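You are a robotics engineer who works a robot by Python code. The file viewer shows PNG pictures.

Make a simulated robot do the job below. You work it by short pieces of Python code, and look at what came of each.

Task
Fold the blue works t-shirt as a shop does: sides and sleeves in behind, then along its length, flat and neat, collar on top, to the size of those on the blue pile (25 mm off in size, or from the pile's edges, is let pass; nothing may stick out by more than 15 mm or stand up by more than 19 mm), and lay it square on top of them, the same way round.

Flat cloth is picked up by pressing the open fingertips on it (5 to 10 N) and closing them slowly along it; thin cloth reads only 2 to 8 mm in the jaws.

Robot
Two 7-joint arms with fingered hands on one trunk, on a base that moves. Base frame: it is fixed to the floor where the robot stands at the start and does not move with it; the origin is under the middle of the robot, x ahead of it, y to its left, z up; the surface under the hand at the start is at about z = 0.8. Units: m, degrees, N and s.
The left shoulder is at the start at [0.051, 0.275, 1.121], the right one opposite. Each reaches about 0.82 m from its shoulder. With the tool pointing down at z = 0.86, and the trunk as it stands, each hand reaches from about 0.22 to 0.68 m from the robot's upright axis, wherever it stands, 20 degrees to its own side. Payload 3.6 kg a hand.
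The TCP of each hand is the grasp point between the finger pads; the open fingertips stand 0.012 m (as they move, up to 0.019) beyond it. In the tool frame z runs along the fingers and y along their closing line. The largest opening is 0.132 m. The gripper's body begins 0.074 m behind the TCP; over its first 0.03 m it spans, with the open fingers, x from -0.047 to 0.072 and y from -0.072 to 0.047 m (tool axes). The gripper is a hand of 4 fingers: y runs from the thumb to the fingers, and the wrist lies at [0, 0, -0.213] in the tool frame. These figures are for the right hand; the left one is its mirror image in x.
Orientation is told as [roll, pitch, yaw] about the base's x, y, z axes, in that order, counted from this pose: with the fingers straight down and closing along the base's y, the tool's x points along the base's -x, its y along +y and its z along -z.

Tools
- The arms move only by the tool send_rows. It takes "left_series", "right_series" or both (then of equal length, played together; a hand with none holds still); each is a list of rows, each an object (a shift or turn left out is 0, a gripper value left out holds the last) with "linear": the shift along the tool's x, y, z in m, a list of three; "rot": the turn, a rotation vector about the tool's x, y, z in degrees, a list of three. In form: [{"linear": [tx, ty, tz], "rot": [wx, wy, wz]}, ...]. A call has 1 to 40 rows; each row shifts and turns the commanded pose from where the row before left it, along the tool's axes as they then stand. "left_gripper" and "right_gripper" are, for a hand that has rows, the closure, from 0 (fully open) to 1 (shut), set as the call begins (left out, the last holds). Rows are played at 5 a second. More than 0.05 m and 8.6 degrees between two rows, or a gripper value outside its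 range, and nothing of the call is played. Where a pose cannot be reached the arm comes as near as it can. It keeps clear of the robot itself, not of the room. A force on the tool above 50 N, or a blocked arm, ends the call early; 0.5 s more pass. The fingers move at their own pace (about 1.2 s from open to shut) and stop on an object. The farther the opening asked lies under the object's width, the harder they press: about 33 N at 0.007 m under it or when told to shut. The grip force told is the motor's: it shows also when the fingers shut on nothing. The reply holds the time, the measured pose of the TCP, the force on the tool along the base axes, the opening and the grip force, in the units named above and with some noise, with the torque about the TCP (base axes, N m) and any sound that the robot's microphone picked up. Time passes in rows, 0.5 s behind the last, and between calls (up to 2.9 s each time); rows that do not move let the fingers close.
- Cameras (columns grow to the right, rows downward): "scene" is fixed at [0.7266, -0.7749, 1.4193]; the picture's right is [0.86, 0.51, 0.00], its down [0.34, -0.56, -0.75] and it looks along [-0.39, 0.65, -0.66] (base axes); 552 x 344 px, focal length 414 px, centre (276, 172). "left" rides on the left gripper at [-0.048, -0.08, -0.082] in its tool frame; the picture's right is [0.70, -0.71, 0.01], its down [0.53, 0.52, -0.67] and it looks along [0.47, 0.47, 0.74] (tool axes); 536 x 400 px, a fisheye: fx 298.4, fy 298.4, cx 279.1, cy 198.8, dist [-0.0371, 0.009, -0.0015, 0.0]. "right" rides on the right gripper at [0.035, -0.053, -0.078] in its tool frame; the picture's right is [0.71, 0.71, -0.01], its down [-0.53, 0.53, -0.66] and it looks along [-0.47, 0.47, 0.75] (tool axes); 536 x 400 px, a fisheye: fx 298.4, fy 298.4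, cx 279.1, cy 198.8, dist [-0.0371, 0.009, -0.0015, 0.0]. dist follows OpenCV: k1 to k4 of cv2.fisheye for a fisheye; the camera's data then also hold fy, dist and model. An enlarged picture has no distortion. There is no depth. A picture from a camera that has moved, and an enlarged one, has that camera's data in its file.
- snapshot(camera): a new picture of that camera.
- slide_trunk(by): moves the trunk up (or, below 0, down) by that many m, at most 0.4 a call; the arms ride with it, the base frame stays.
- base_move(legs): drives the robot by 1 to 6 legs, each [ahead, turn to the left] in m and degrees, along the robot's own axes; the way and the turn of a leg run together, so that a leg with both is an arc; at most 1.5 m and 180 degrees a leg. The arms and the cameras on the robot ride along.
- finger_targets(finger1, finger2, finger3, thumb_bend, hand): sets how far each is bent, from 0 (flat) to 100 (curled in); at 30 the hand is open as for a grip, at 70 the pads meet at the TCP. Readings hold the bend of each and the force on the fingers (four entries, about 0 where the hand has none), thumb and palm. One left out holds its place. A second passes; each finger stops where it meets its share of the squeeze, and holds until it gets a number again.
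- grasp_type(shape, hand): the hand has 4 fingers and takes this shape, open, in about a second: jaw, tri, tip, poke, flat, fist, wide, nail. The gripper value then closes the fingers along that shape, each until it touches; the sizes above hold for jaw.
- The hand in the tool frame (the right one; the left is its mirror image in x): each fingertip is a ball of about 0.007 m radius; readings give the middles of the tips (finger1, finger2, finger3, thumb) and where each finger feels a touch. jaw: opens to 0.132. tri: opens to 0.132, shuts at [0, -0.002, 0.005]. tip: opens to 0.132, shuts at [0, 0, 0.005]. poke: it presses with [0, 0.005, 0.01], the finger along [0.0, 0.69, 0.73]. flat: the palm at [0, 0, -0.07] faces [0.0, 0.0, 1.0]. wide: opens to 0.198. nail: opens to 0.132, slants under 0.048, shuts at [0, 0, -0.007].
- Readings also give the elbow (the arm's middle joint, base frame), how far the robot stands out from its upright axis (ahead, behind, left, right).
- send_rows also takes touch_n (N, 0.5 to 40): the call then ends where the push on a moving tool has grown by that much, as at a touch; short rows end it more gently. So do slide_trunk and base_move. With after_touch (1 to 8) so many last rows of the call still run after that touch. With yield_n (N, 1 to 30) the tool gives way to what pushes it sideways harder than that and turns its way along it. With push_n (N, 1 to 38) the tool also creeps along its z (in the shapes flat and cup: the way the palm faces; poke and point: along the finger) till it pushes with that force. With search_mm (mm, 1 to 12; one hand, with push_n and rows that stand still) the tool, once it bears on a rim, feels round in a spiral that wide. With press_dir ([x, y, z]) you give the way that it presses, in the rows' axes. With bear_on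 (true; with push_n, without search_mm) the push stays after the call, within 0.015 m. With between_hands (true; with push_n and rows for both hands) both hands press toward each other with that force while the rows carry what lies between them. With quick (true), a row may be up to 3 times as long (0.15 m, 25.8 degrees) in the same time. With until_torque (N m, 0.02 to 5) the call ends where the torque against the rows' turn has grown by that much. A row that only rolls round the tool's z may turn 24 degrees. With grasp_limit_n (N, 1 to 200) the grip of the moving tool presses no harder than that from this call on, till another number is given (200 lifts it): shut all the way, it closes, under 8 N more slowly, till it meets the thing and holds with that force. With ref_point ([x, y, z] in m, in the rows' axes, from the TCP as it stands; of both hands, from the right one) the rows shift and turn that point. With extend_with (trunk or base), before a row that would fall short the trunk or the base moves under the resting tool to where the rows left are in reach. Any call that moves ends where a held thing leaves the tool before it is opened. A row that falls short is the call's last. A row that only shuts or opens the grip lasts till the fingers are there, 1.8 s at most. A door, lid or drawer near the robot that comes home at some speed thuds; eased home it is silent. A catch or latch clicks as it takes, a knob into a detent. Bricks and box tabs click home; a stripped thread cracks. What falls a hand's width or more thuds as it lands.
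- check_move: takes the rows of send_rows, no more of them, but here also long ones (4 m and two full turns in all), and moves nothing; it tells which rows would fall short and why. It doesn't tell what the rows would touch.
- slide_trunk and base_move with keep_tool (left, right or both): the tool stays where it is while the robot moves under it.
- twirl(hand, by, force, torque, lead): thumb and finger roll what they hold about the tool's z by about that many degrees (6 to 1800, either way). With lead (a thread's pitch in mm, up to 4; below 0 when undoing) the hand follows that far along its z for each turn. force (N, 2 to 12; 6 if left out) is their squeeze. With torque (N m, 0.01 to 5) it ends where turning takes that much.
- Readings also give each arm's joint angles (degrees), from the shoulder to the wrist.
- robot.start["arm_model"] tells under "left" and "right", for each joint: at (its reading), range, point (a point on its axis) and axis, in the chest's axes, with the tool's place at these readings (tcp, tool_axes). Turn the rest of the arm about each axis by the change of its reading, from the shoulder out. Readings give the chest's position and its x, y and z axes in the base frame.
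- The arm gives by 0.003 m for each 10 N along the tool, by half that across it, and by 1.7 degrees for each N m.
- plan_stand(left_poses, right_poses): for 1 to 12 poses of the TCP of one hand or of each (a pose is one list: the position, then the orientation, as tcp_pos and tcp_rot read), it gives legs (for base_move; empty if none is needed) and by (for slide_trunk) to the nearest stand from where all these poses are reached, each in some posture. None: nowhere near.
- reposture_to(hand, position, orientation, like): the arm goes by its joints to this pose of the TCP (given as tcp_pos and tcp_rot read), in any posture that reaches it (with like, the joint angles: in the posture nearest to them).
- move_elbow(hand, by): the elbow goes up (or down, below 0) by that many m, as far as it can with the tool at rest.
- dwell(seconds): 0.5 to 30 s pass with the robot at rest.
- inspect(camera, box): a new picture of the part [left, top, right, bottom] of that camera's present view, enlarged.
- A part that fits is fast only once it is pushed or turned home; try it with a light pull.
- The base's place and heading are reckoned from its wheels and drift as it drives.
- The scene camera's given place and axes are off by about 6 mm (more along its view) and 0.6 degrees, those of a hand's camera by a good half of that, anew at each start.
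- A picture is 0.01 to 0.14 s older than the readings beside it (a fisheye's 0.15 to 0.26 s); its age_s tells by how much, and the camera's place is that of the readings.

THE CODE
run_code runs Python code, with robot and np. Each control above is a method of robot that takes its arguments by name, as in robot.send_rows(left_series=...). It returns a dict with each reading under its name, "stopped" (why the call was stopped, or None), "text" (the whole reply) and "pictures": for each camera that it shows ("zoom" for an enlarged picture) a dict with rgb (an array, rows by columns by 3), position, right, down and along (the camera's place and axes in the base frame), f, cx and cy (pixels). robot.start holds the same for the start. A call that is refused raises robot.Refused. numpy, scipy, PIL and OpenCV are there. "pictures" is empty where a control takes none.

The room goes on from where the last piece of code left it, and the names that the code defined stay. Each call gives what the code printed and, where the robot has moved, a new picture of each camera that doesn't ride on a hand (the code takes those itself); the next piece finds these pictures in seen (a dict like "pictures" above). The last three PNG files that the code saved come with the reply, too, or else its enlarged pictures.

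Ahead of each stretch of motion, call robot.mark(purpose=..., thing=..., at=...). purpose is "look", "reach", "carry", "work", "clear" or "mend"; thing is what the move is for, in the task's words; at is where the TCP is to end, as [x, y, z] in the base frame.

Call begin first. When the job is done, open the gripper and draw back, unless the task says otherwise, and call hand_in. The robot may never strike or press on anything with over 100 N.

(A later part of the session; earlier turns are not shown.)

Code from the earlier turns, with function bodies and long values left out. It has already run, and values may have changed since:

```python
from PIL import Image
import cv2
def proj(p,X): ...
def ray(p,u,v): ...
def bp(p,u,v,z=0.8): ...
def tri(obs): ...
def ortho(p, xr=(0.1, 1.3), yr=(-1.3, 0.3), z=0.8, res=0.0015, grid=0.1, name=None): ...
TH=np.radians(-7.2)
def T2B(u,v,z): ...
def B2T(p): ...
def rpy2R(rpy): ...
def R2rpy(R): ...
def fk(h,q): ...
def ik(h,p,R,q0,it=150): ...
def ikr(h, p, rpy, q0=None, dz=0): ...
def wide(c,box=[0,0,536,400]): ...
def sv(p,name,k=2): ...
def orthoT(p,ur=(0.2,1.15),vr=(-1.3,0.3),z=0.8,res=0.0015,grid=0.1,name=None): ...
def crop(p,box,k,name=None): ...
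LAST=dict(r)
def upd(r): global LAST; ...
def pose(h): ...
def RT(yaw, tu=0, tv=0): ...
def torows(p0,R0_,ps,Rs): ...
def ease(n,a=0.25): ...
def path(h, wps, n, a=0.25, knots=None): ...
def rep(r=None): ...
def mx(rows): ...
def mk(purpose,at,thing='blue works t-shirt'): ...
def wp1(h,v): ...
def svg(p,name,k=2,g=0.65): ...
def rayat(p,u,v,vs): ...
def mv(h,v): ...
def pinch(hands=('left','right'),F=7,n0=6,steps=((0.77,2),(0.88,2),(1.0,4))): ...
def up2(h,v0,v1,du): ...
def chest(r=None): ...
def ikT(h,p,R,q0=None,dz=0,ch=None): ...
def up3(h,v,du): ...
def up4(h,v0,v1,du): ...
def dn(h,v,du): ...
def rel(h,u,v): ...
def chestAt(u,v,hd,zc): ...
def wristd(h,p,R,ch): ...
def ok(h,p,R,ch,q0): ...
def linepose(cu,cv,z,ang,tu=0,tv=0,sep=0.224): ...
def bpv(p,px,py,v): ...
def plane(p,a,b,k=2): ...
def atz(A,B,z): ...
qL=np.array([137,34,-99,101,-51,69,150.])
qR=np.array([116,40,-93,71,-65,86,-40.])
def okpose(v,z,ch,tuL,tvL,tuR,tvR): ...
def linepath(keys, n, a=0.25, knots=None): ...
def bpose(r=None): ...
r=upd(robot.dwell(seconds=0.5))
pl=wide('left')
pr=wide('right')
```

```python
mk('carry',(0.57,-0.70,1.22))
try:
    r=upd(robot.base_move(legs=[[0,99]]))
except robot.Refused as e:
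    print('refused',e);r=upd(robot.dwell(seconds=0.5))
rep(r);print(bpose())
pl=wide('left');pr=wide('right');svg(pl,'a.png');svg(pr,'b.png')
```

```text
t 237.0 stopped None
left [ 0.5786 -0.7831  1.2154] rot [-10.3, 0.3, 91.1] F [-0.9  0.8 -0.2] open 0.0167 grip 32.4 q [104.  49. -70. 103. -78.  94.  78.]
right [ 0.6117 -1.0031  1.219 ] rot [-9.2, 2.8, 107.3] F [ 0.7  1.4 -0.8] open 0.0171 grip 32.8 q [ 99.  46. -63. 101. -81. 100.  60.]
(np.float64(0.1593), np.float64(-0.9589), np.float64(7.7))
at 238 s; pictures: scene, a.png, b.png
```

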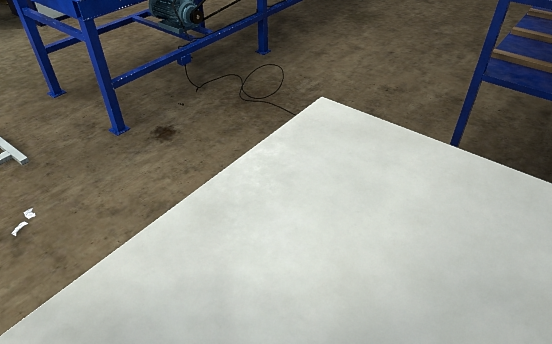

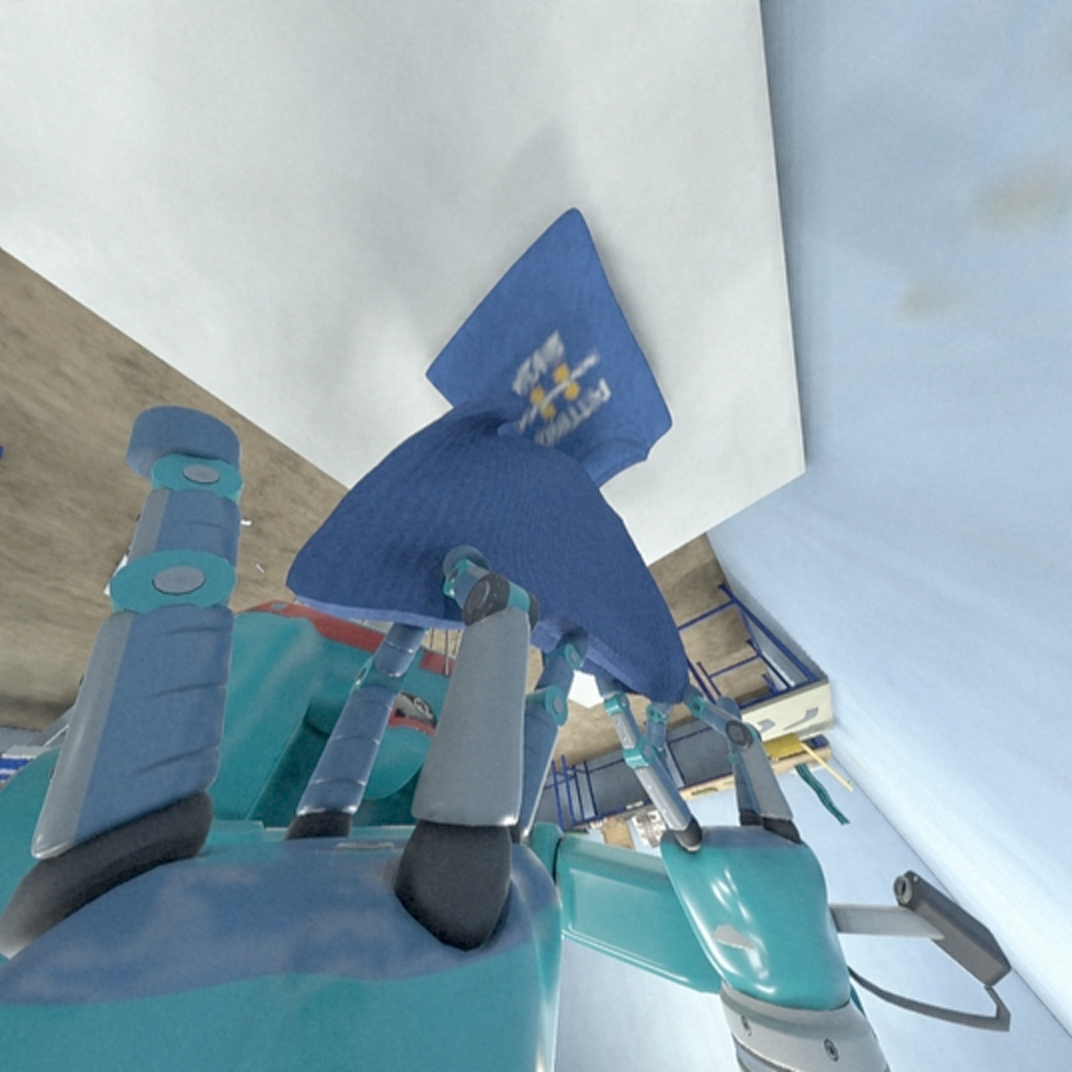

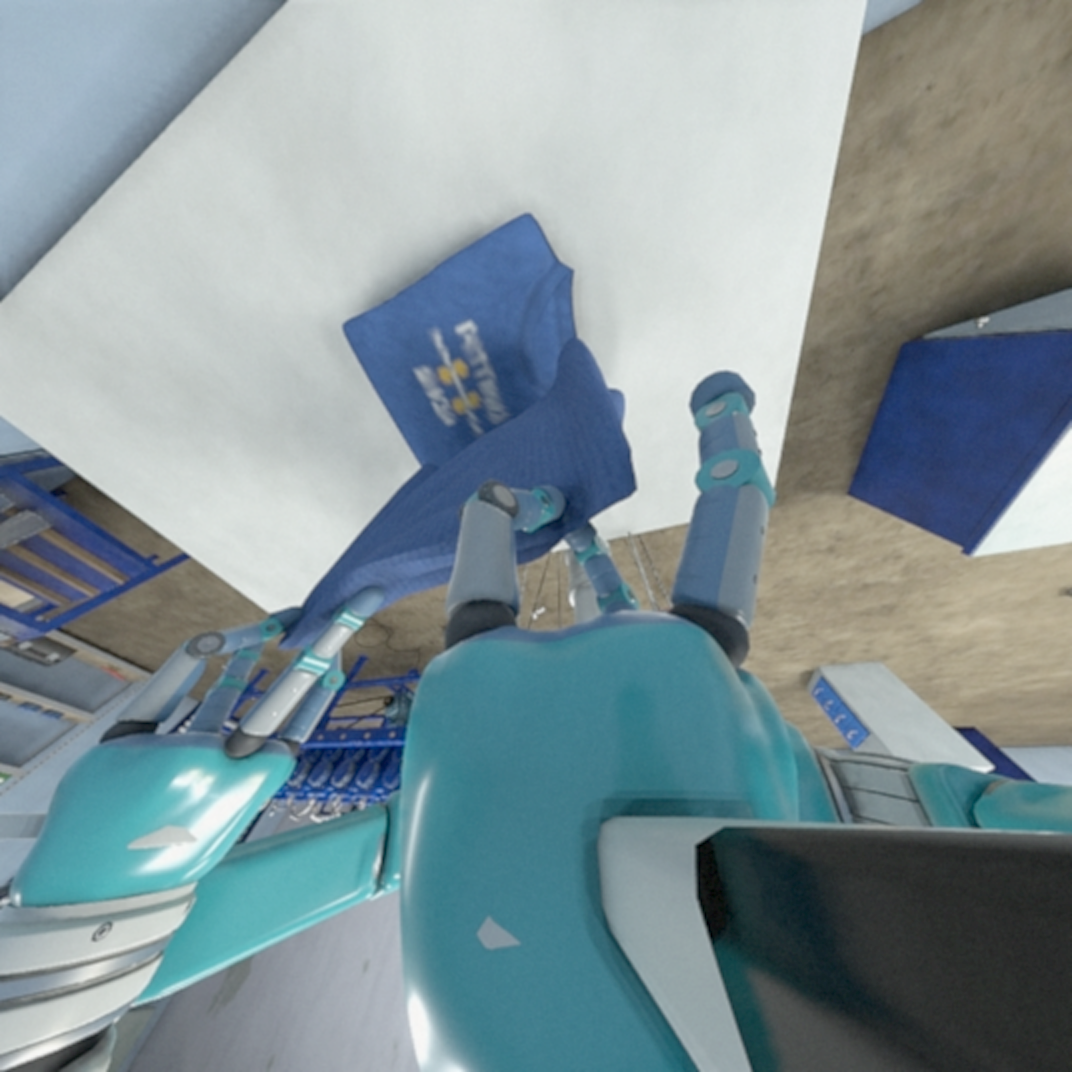

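```python
fl=robot.snapshot(camera='left')['pictures']['left'];fr=robot.snapshot(camera='right')['pictures']['right']
svg(fl,'a.png',g=0.55);svg(fr,'b.png',g=0.55);svg(wide('left',[120,0,420,200]),'c.png',g=0.55)
for h in ('left','right'): print(LAST[h+'_fingertips'],LAST[h+'_finger forces'],LAST[h+'_bend'])
print(r['text'][:300])
```

```text
[[-0.0834, -0.0001, 0.0008], [0.0004, 0.0088, 0.001], [0.0824, -0.0001, 0.001], [-0.0004, -0.0063, 0.001]] [0.0, 0.1, 0.0, 0.0, 0.0, 0.0] [19.0, 71.0, 18.0, 67.0]
[[0.0756, -0.0002, 0.0039], [-0.0004, 0.0071, 0.0012], [-0.0747, 0.0, 0.0043], [-0.0003, -0.0077, 0.0007]] [0.0, 0.0, 0.0, 0.0, 0.0, 0.0] [28.0, 71.0, 27.0, 66.0]
t: 237.0
left_tcp_pos: [0.4759, -0.8494, 1.2154]
left_tcp_rot: [-10.3, 0.3, 91.1]
left_ft_force: [-0.8, 0.9, -0.2]
left_torque: [-0.06, -0.1, -0.1]
left_opening: 0.0167
left_grip_force: 32.4
left_shape: tip
left_bend: [19.0, 71.0, 18.0, 67.0]
left_finger forces: [0.0, 0.1, 0.0, 0.0, 0.0, 0.0]
left_f
at 240 s; pictures: a.png, b.png, c.png
```

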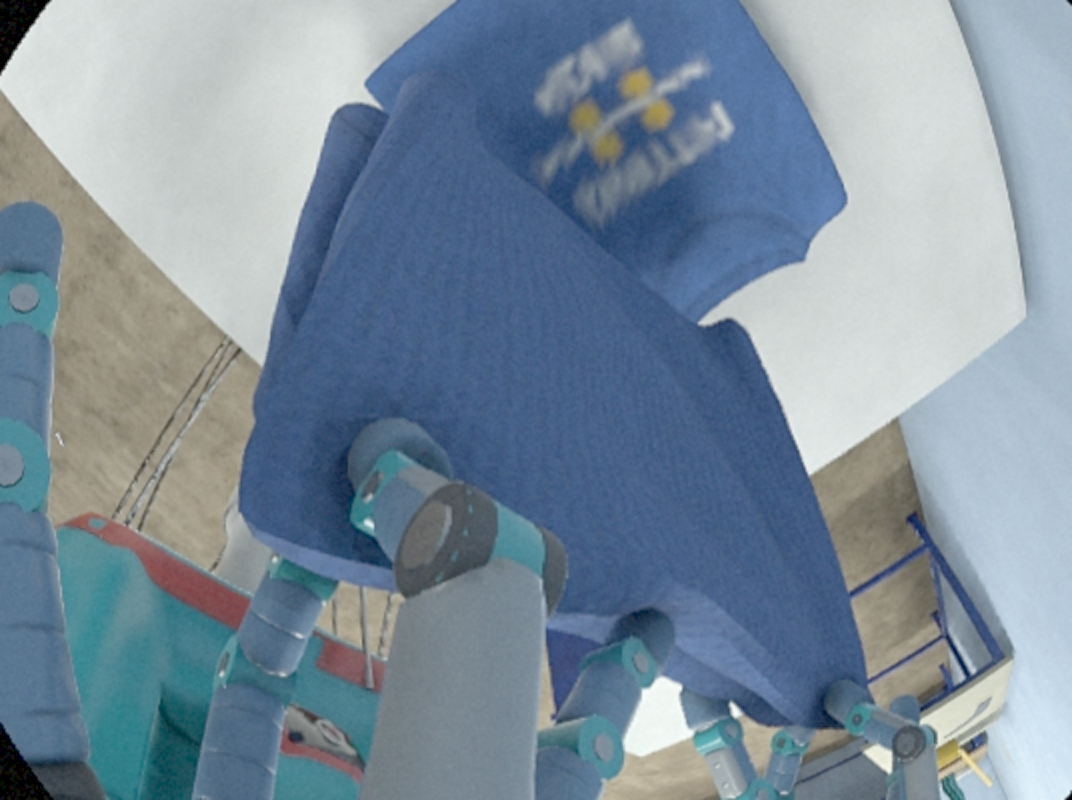

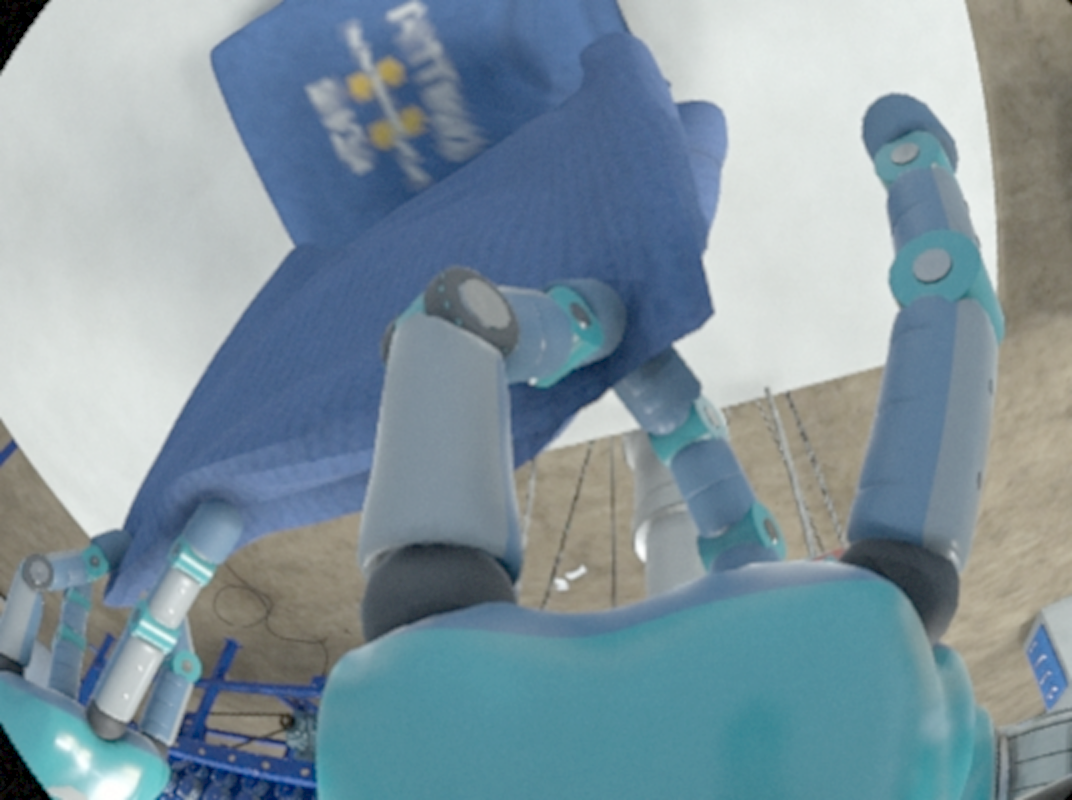

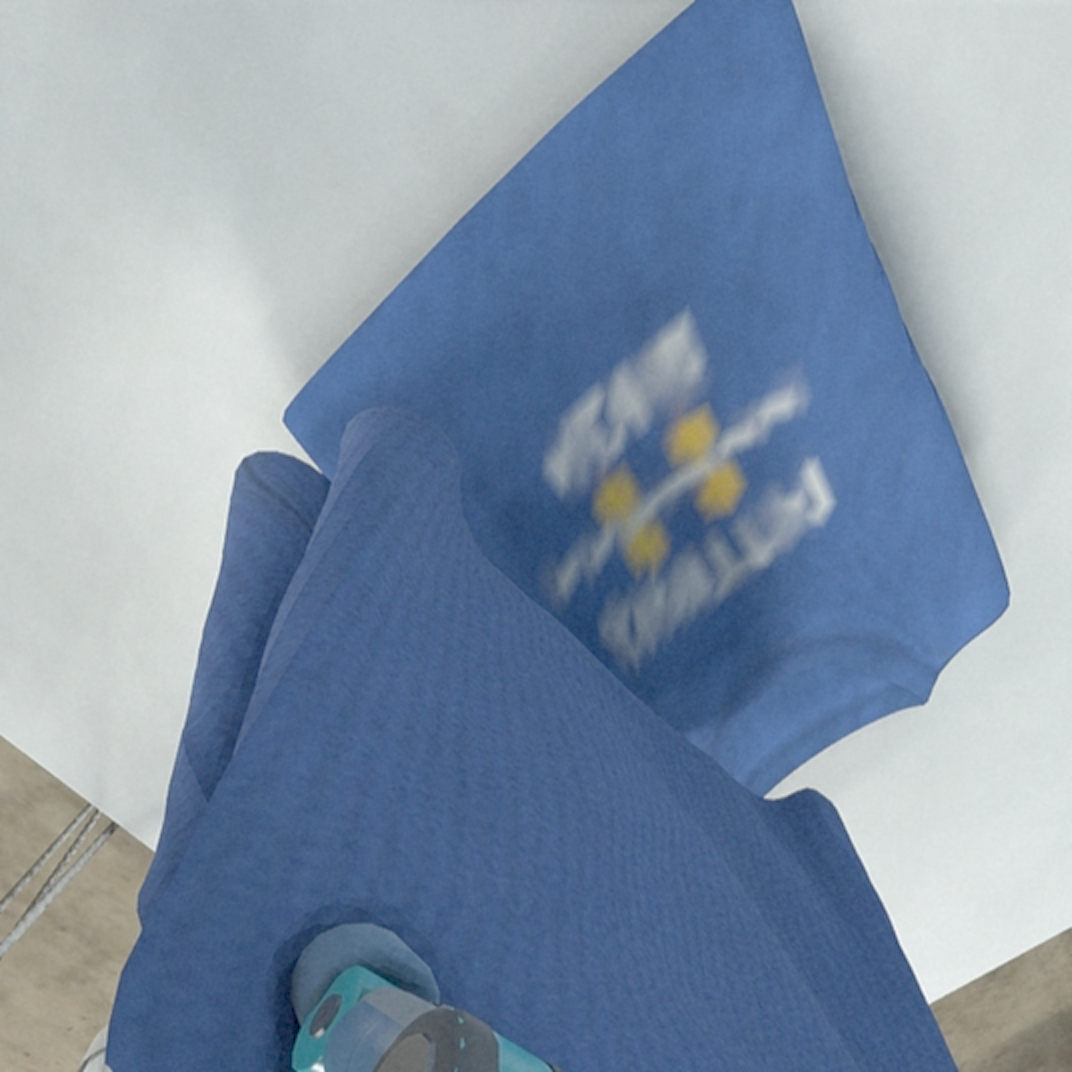

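```python
pl=wide('left');pr=wide('right')
zl=wide('left',[150,0,470,200]);zr=wide('right',[70,0,360,170])
A=orthoT(pl,ur=(0.5,0.92),vr=(-1.13,-0.62),z=0.85,res=0.0006,grid=0.05)
B=orthoT(pr,ur=(0.5,0.92),vr=(-1.13,-0.62),z=0.85,res=0.0006,grid=0.05)
Image.fromarray(A).save('a.png');Image.fromarray(B).save('b.png')
A0=orthoT(pl,ur=(0.2,1.15),vr=(-1.5,-0.3),z=0.80,res=0.0015,grid=0.1);B0=orthoT(pr,ur=(0.2,1.15),vr=(-1.5,-0.3),z=0.80,res=0.0015,grid=0.1)
Image.fromarray(np.vstack([A0,B0])).save('c.png')
```

```text
at 240 s; pictures: a.png, b.png, c.png
```

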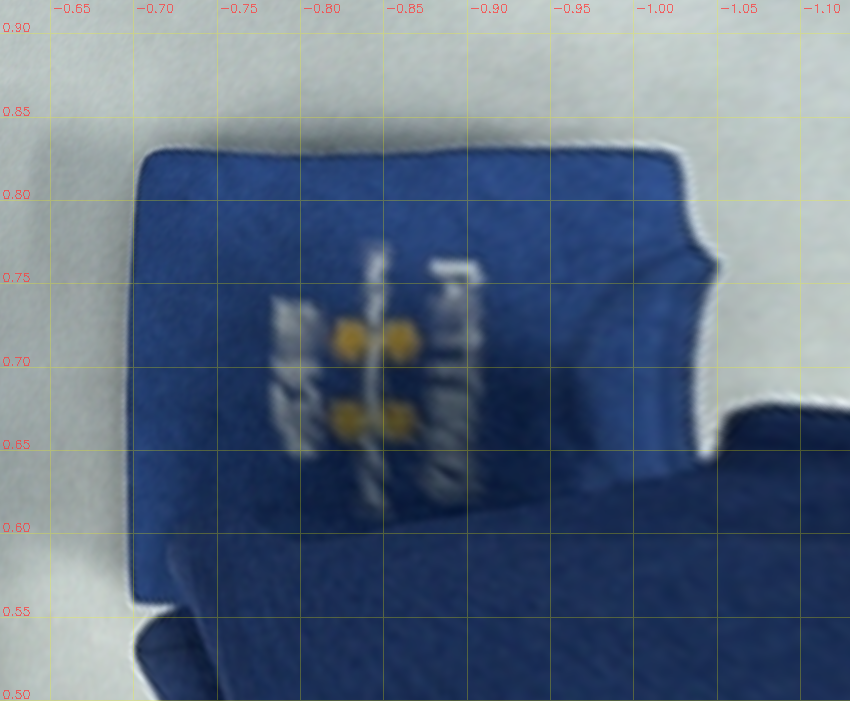

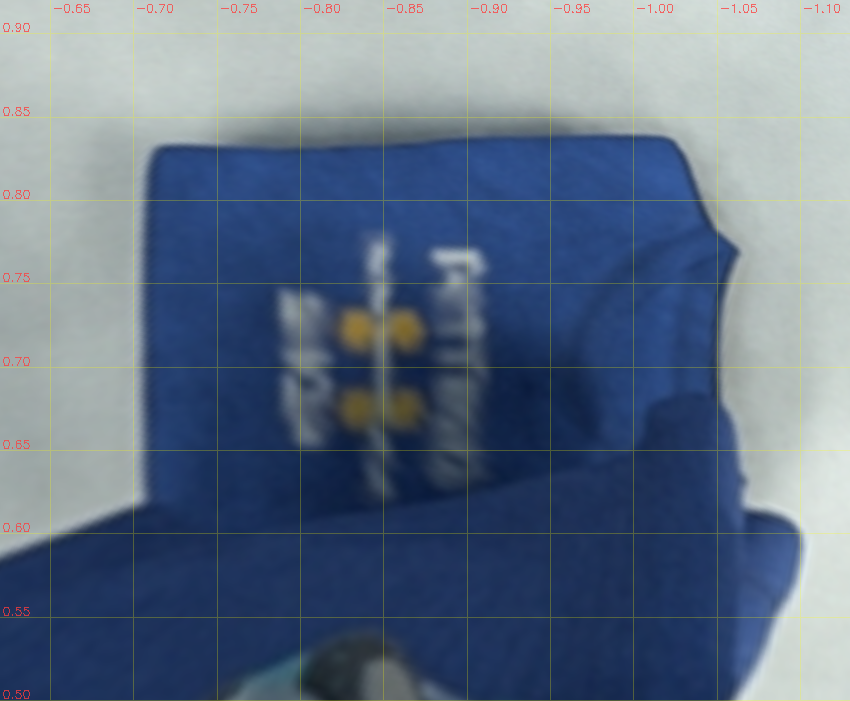

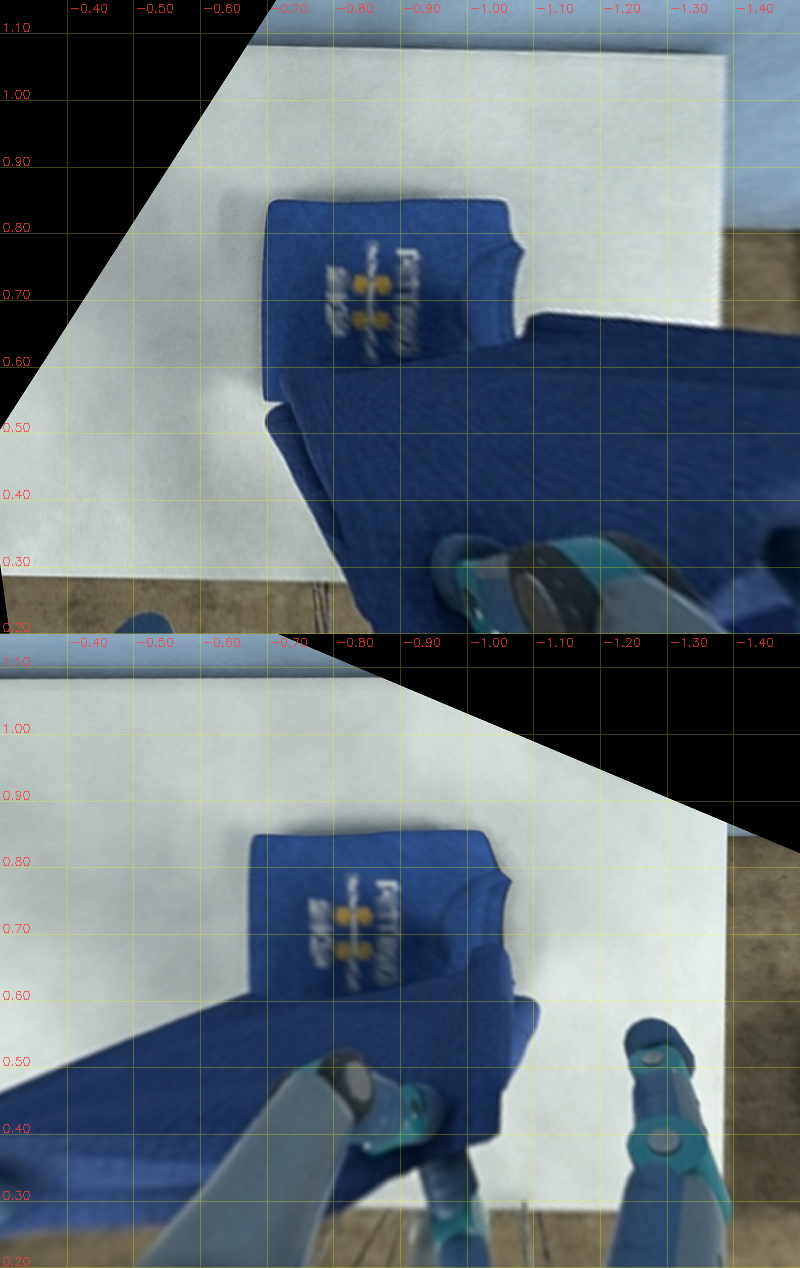

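```python
uL,uR=0.586,0.809
def okpose(v,z,ch,tuL,tvL,tuR,tvR):
    return ok('left',(uL,v,z),RT(180,tuL,tvL),ch,qL),ok('right',(uR,v,z),RT(197,tuR,tvR),ch,qR)
ch=chest()
print('now')
for v,z in [(-1.06,1.22),(-1.04,1.17),(-1.0,1.14),(-0.95,1.11),(-0.9,1.07),(-0.85,1.02)]:
    print(v,z,[okpose(v,z,ch,10,tv,10,tv) for tv in (0,-10,-20)])
for (ub,vb) in [(0.159,-0.959),(0.16,-0.985)]:
  for hd in (25,35,45,55):
    for zc in (1.25,1.12):
        ch=chestAt(ub,vb,hd,zc)
        print(ub,vb,hd,zc,[okpose(v,z,ch,9,tv,9,tv) for v,z,tv in [(-0.92,1.09,-10),(-0.85,1.02,-10),(-0.735,0.885,0),(-0.735,0.885,-15)]])
```

```text
now
-1.06 1.22 [((21, 0.564), (27, 0.585)), ((22, 0.539), (21, 0.596)), ((26, 0.515), (14, 0.609))]
-1.04 1.17 [((18, 0.539), (31, 0.579)), ((21, 0.514), (25, 0.592)), ((27, 0.492), (18, 0.606))]
-1.0 1.14 [((18, 0.507), (33, 0.588)), ((22, 0.484), (25, 0.603)), ((29, 0.464), (-10, 0.62))]
-0.95 1.11 [((18, 0.473), (32, 0.605)), ((23, 0.453), (-13, 0.623)), ((26, 0.436), (-30, 0.642))]
-0.9 1.07 [((16, 0.444), (-18, 0.627)), ((21, 0.427), (-35, 0.647)), ((22, 0.414), (-54, 0.669))]
-0.85 1.02 [((6, 0.423), (-45, 0.655)), ((9, 0.41), (-64, 0.677)), ((17, 0.402), (-85, 0.702))]
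0.159 -0.959 25 1.25 [((31, 0.508), (30, 0.556)), ((29, 0.487), (31, 0.598)), ((28, 0.504), (-61, 0.67)), ((44, 0.506), (-100, 0.711))]
0.159 -0.959 25 1.12 [((35, 0.53), (19, 0.58)), ((35, 0.492), (20, 0.605)), ((29, 0.473), (-40, 0.65)), ((42, 0.472), (-75, 0.691))]
0.159 -0.959 35 1.25 [((20, 0.544), (31, 0.507)), ((27, 0.528), (34, 0.549)), ((29, 0.545), (-19, 0.623)), ((34, 0.549), (-56, 0.664))]
0.159 -0.959 35 1.12 [((24, 0.565), (20, 0.533)), ((33, 0.532), (25, 0.556)), ((37, 0.517), (38, 0.601)), ((43, 0.518), (-32, 0.643))]
0.159 -0.959 45 1.25 [((7, 0.577), (30, 0.46)), ((13, 0.564), (35, 0.5)), ((12, 0.584), (51, 0.575)), ((15, 0.59), (-13, 0.617))]
0.159 -0.959 45 1.12 [((8, 0.596), (18, 0.488)), ((19, 0.568), (25, 0.509)), ((23, 0.558), (41, 0.552)), ((27, 0.562), (27, 0.594))]
0.159 -0.959 55 1.25 [((-102, 0.606), (29, 0.417)), ((-56, 0.597), (35, 0.454)), ((-138, 0.62), (53, 0.53)), ((-79, 0.628), (39, 0.57))]
0.159 -0.959 55 1.12 [((-52, 0.624), (12, 0.448)), ((-8, 0.601), (22, 0.463)), ((4, 0.595), (42, 0.504)), ((2, 0.602), (30, 0.545))]
0.16 -0.985 25 1.25 [((31, 0.497), (29, 0.571)), ((30, 0.48), (-8, 0.614)), ((31, 0.501), (-82, 0.688)), ((48, 0.506), (-116, 0.73))]
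0.16 -0.985 25 1.12 [((36, 0.52), (18, 0.593)), ((36, 0.485), (-10, 0.621)), ((32, 0.47), (-56, 0.668)), ((46, 0.473), (-91, 0.71))]
0.16 -0.985 35 1.25 [((24, 0.536), (31, 0.521)), ((31, 0.522), (33, 0.565)), ((32, 0.544), (-36, 0.64)), ((37, 0.55), (-72, 0.683))]
0.16 -0.985 35 1.12 [((29, 0.556), (20, 0.546)), ((37, 0.526), (24, 0.572)), ((41, 0.515), (-12, 0.619)), ((46, 0.519), (-49, 0.662))]
0.16 -0.985 45 1.25 [((11, 0.57), (30, 0.474)), ((17, 0.56), (35, 0.516)), ((15, 0.584), (49, 0.593)), ((17, 0.592), (-29, 0.635))]
0.16 -0.985 45 1.12 [((13, 0.589), (18, 0.501)), ((23, 0.564), (24, 0.524)), ((26, 0.557), (40, 0.57)), ((29, 0.564), (-7, 0.613))]
0.16 -0.985 55 1.25 [((-67, 0.6), (29, 0.429)), ((-22, 0.595), (35, 0.47)), ((-114, 0.621), (52, 0.547)), ((-58, 0.631), (37, 0.589))]
0.16 -0.985 55 1.12 [((-33, 0.619), (13, 0.459)), ((4, 0.598), (23, 0.478)), ((6, 0.596), (42, 0.522)), ((2, 0.605), (29, 0.564))]
at 240 s; pictures: none, as the robot has not moved
```

```python
for (ub,vb) in [(0.159,-0.959),(0.16,-0.985)]:
  for hd in (35,40,45):
    for zc in (1.25,1.18,1.12):
        ch=chestAt(ub,vb,hd,zc)
        a=[(tv,ok('left',(uL,-1.04,1.165),RT(180,12,tv),ch,qL)) for tv in (-25,-35,-45,-55)]
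        b=[(tv,ok('right',(uR,-1.04,1.165),RT(197,12,tv),ch,qR)[0]) for tv in (-10,-20,-30)]
        e=[(tv,ok('right',(uR,-0.735,0.885),RT(197,9,tv),ch,qR)) for tv in (0,-15)]
        print(vb,hd,zc,a,b,e)
```

```text
-0.959 35 1.25 [(-25, (13, 0.568)), (-35, (17, 0.556)), (-45, (20, 0.549)), (-55, (21, 0.546))] [(-10, 25), (-20, 20), (-30, 15)] [(0, (-19, 0.623)), (-15, (-56, 0.664))]
-0.959 35 1.18 [(-25, (14, 0.582)), (-35, (19, 0.568)), (-45, (22, 0.558)), (-55, (24, 0.551))] [(-10, 19), (-20, 14), (-30, 10)] [(0, (33, 0.608)), (-15, (-41, 0.65))]
-0.959 35 1.12 [(-25, (10, 0.6)), (-35, (18, 0.585)), (-45, (22, 0.572)), (-55, (25, 0.563))] [(-10, 13), (-20, 9), (-30, 6)] [(0, (38, 0.601)), (-15, (-32, 0.643))]
-0.959 40 1.25 [(-25, (6, 0.583)), (-35, (11, 0.572)), (-45, (13, 0.565)), (-55, (14, 0.563))] [(-10, 23), (-20, 18), (-30, 13)] [(0, (43, 0.599)), (-15, (-34, 0.641))]
-0.959 40 1.18 [(-25, (6, 0.596)), (-35, (12, 0.584)), (-45, (15, 0.574)), (-55, (16, 0.569))] [(-10, 16), (-20, 11), (-30, 8)] [(0, (44, 0.583)), (-15, (-19, 0.625))]
-0.959 40 1.12 [(-25, (-9, 0.614)), (-35, (9, 0.6)), (-45, (14, 0.588)), (-55, (17, 0.58))] [(-10, 10), (-20, 6), (-30, 3)] [(0, (40, 0.576)), (-15, (-11, 0.618))]
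-0.959 45 1.25 [(-25, (-31, 0.596)), (-35, (3, 0.587)), (-45, (6, 0.581)), (-55, (6, 0.58))] [(-10, 22), (-20, 15), (-30, 11)] [(0, (51, 0.575)), (-15, (-13, 0.617))]
-0.959 45 1.18 [(-25, (-70, 0.609)), (-35, (3, 0.598)), (-45, (7, 0.59)), (-55, (9, 0.585))] [(-10, 13), (-20, 8), (-30, 4)] [(0, (46, 0.559)), (-15, (30, 0.601))]
-0.959 45 1.12 [(-25, (-23, 0.627)), (-35, (-10, 0.614)), (-45, (3, 0.604)), (-55, (8, 0.596))] [(-10, 5), (-20, 2), (-30, 1)] [(0, (41, 0.552)), (-15, (27, 0.594))]
-0.985 35 1.25 [(-25, (18, 0.556)), (-35, (22, 0.546)), (-45, (24, 0.54)), (-55, (25, 0.538))] [(-10, 26), (-20, 20), (-30, 16)] [(0, (-36, 0.64)), (-15, (-72, 0.683))]
-0.985 35 1.18 [(-25, (19, 0.571)), (-35, (23, 0.558)), (-45, (26, 0.549)), (-55, (27, 0.543))] [(-10, 19), (-20, 15), (-30, 11)] [(0, (-19, 0.626)), (-15, (-57, 0.669))]
-0.985 35 1.12 [(-25, (18, 0.589)), (-35, (23, 0.575)), (-45, (27, 0.564)), (-55, (28, 0.555))] [(-10, 14), (-20, 10), (-30, 6)] [(0, (-12, 0.619)), (-15, (-49, 0.662))]
-0.985 40 1.25 [(-25, (11, 0.572)), (-35, (15, 0.563)), (-45, (17, 0.557)), (-55, (18, 0.556))] [(-10, 24), (-20, 18), (-30, 14)] [(0, (-12, 0.616)), (-15, (-51, 0.659))]
-0.985 40 1.18 [(-25, (12, 0.586)), (-35, (16, 0.574)), (-45, (19, 0.566)), (-55, (20, 0.561))] [(-10, 17), (-20, 12), (-30, 9)] [(0, (42, 0.601)), (-15, (-36, 0.644))]
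-0.985 40 1.12 [(-25, (7, 0.604)), (-35, (15, 0.591)), (-45, (19, 0.581)), (-55, (21, 0.573))] [(-10, 11), (-20, 7), (-30, 4)] [(0, (38, 0.595)), (-15, (-27, 0.637))]
-0.985 45 1.25 [(-25, (4, 0.586)), (-35, (8, 0.578)), (-45, (10, 0.574)), (-55, (11, 0.573))] [(-10, 22), (-20, 16), (-30, 12)] [(0, (49, 0.593)), (-15, (-29, 0.635))]
-0.985 45 1.18 [(-25, (3, 0.6)), (-35, (9, 0.59)), (-45, (12, 0.582)), (-55, (13, 0.579))] [(-10, 14), (-20, 9), (-30, 6)] [(0, (44, 0.577)), (-15, (-14, 0.62))]
-0.985 45 1.12 [(-25, (-11, 0.618)), (-35, (2, 0.606)), (-45, (10, 0.596)), (-55, (13, 0.59))] [(-10, 7), (-20, 3), (-30, 1)] [(0, (40, 0.57)), (-15, (-7, 0.613))]
at 240 s; pictures: none, as the robot has not moved
```

```python
p,R=pose('left');print('cam expected',B2T(p+R@np.array([-0.048,-0.08,-0.082])).round(4),'cam now',B2T(np.array(robot.snapshot(camera='left')['pictures']['left']['position'])).round(4))
print(r['text'][-900:])
zr=wide('right',[230,150,460,330]);svg(zr,'a.png',g=0.8)
zl=wide('left',[40,130,240,330]);svg(zl,'b.png',g=0.8)
```

```text
cam expected [ 0.635  -0.7258  1.3101] cam now [ 0.6437 -0.7344  1.3045]
 -0.0063, 0.001]]
left_joint angles: [103.8, 49.2, -70.4, 103.2, -77.9, 93.5, 77.7]
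left_elbow: [0.345, -0.5771, 1.3871]
right_tcp_pos: [0.4811, -1.0719, 1.219]
right_tcp_rot: [-9.2, 2.8, 107.3]
right_ft_force: [0.9, 1.3, -0.8]
right_torque: [-0.17, 0.02, -0.08]
right_opening: 0.0171
right_grip_force: 32.8
right_shape: tip
right_bend: [28.0, 71.0, 27.0, 66.0]
right_finger forces: [0.0, 0.0, 0.0, 0.0, 0.0, 0.0]
right_fingertips: [[0.0756, -0.0002, 0.0039], [-0.0004, 0.0071, 0.0012], [-0.0747, 0.0, 0.0043], [-0.0003, -0.0077, 0.0007]]
right_joint angles: [99.1, 45.5, -62.8, 100.7, -81.2, 99.9, 60.5]
right_elbow: [0.3649, -1.3438, 1.3631]
trunk travel left (down, up): [-0.526, 0.15]
robot x, y, heading: [0.0379, -0.9713, 0.5]
stands out: [0.52, 0.26, 0.45, 0.44]
chest position: [0.0434, -0.9676, 1.2491]
chest axes: [[0.9999, 0.008, -0.0101], [-0.008, 1.0, -0.0006], [0.0101, 0.0007, 0.9999]]
at 240 s; pictures: a.png, b.png
```

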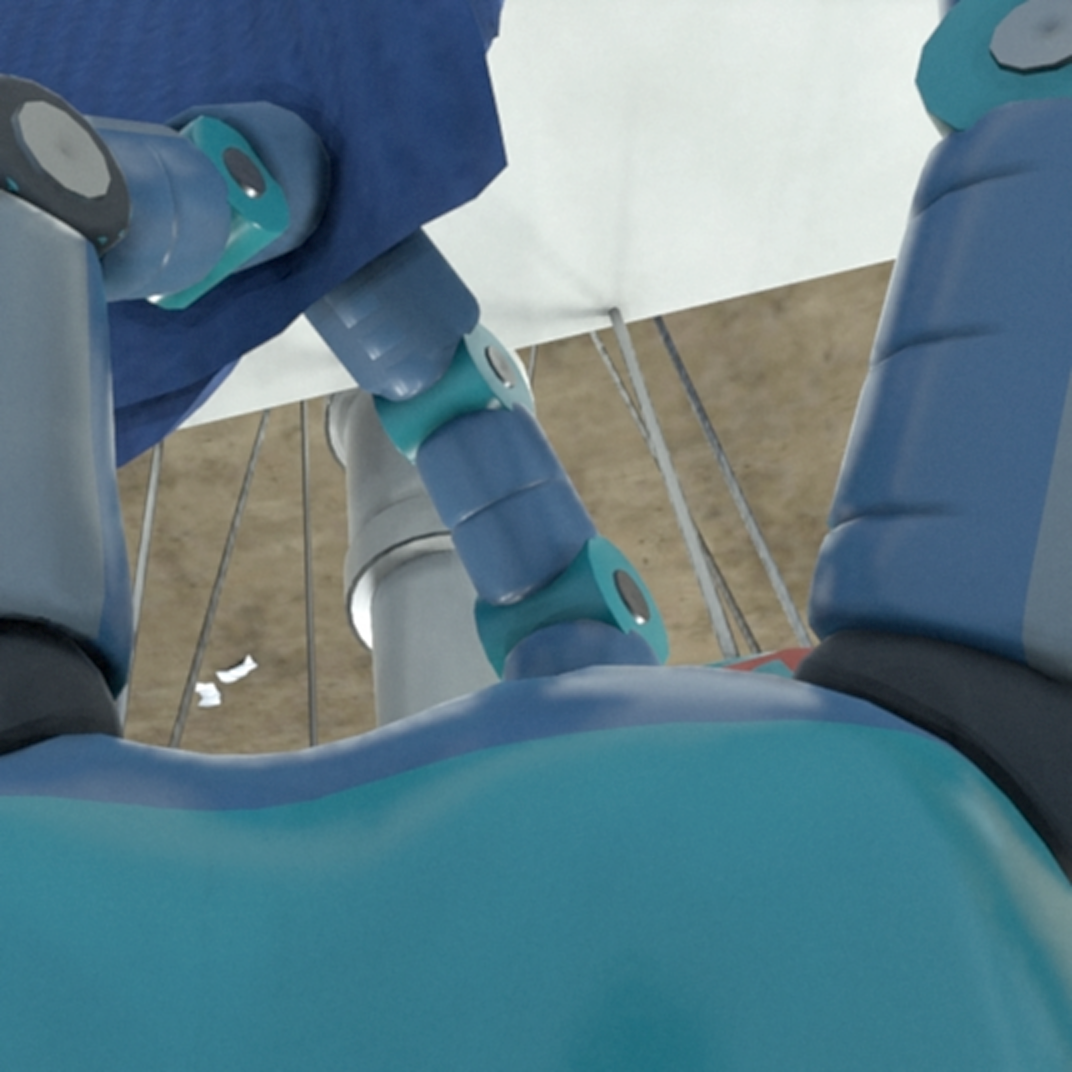

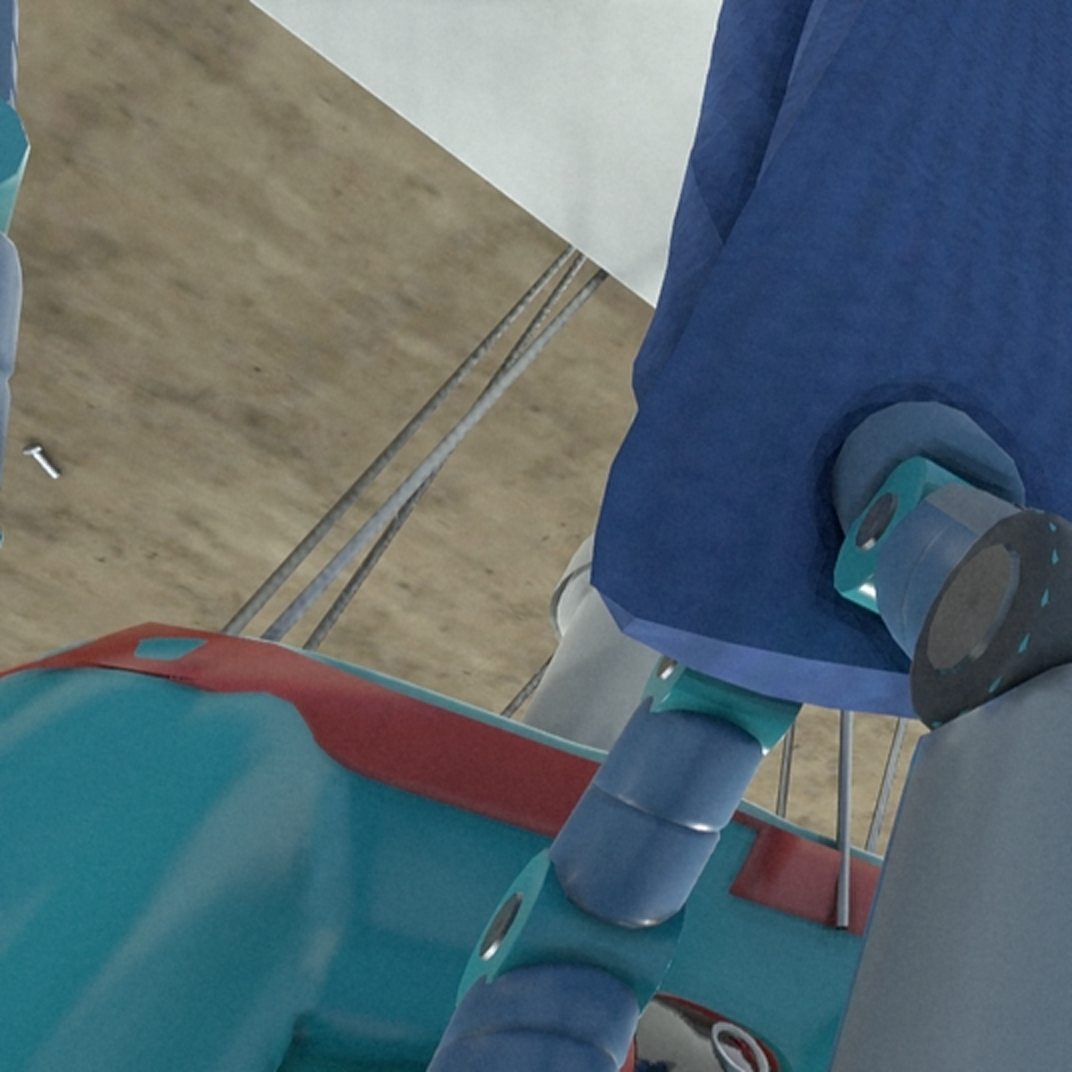

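```python
r=upd(robot.dwell(seconds=0.5));rep(r);print(bpose(),chest()[0])
p,R=pose('left');print('cam expected',B2T(p+R@np.array([-0.048,-0.08,-0.082])).round(4),'cam now',B2T(np.array(robot.snapshot(camera='left')['pictures']['left']['position'])).round(4))
# column outline from the right camera
for a,b in [((372,720),(372,600)),((345,570),(348,450))]:
    n,d=plane(zr,a,b);c=T2B(bpose()[0],bpose()[1],0.8);print('radius',abs(n@c-d).round(3))
```

```text
t 240.5 stopped None
left [ 0.5768 -0.7846  1.2158] rot [-10.3, 0.2, 90.9] F [-1.1 -0.1 -0.6] open 0.0167 grip 32.9 q [104.  49. -70. 103. -78.  94.  78.]
right [ 0.6087 -1.0051  1.2195] rot [-9.1, 2.9, 107.0] F [ 0.5  0.2 -0.9] open 0.0171 grip 33.3 q [ 99.  46. -63. 101. -81. 100.  60.]
(np.float64(0.1561), np.float64(-0.9523), np.float64(7.5)) [ 0.0407 -0.9667  1.2488]
cam expected [ 0.6334 -0.7277  1.3106] cam now [ 0.6437 -0.7345  1.3045]
radius 0.038
radius 0.055
at 241 s; pictures: scene
```

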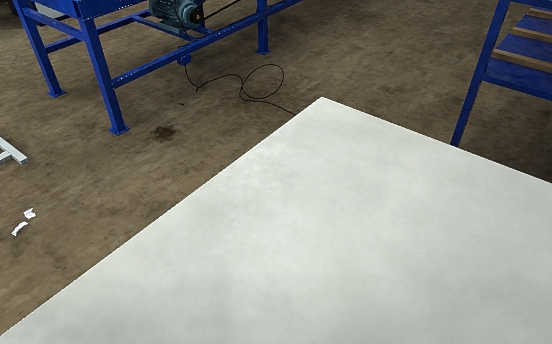

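```python
for h in ('left','right'):
    f=robot.snapshot(camera=h)['pictures'][h];p,R=pose(h)
    print(h,(R.T@(np.array(f['position'])-p)).round(4),[(R.T@np.array(f[k])).round(3) for k in ('right','down','along')],f.get('age_s'))
    tips=[p+R@np.array(t) for t in LAST[h+'_fingertips']]
    uv=proj(f,np.array(tips));print(uv.round(0))
    im=cv2.resize(f['rgb'],None,fx=2,fy=2,interpolation=cv2.INTER_CUBIC).copy()
    for x,y in uv: cv2.circle(im,(int(2*x),int(2*y)),6,(255,0,0),2)
    Image.fromarray(im).save(h[0]+'.png')
    s0=robot.start['pictures'][h] if h in robot.start['pictures'] else None
    if s0:
        p0=np.array(robot.start[h+'_tcp_pos']);R0=rpy2R(robot.start[h+'_tcp_rot']);print(' start',(R0.T@(np.array(s0['position'])-p0)).round(4))
```

```text
left [-0.0398 -0.088  -0.0743] [array([ 0.702, -0.713,  0.007]), array([ 0.534,  0.519, -0.667]), array([0.472, 0.472, 0.745])] 0.171
[[ 28. 124.]
 [184. 249.]
 [322. 309.]
 [202. 233.]]
 start [-0.0471 -0.0801 -0.0817]
right [ 0.0487 -0.0648 -0.0989] [array([ 0.714,  0.7  , -0.007]), array([-0.523,  0.527, -0.67 ]), array([-0.466,  0.482,  0.743])] 0.212
[[443.  73.]
 [312. 191.]
 [204. 250.]
 [290. 173.]]
 start [ 0.0342 -0.0535 -0.078 ]
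at 241 s; pictures: l.png, r.png
```

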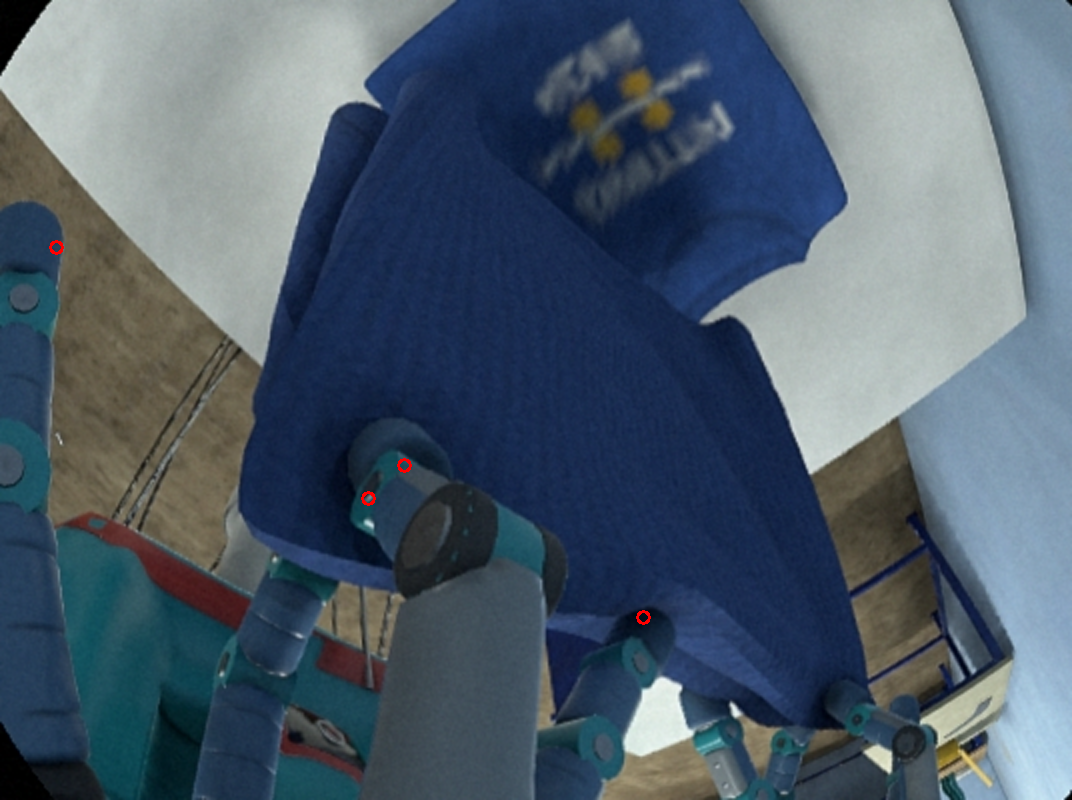

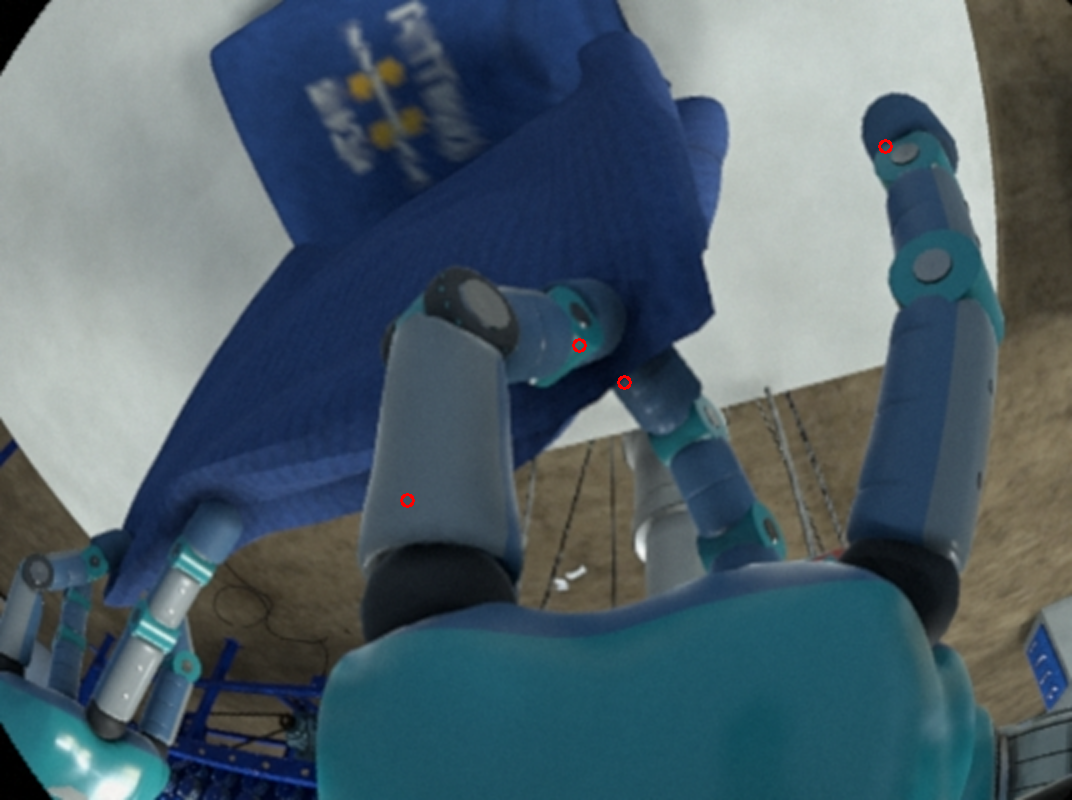

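```python
mk('carry',(0.41,-0.58,1.216))
try:
    r=upd(robot.base_move(legs=[[-0.01,34.5]],touch_n=15))
except robot.Refused as e:
    print('refused',e);r=upd(robot.dwell(seconds=0.5))
rep(r);print(bpose(),B2T(chest()[0]))
pl=wide('left');pr=wide('right');svg(pl,'a.png');svg(pr,'b.png')
```

```text
t 246.2 stopped None
left [ 0.4169 -0.6036  1.216 ] rot [-10.3, 0.2, 125.6] F [-0.1 -0.  -0.6] open 0.0167 grip 33.5 q [104.  49. -70. 103. -78.  94.  78.]
right [ 0.569  -0.7665  1.2191] rot [-9.3, 2.8, 141.9] F [-0.1  0.1 -0.6] open 0.0171 grip 33.3 q [ 99.  45. -63. 101. -81. 100.  61.]
(np.float64(0.1699), np.float64(-0.982), np.float64(42.4)) [ 0.17381625 -0.98095013  1.249     ]
at 247 s; pictures: scene, a.png, b.png
```

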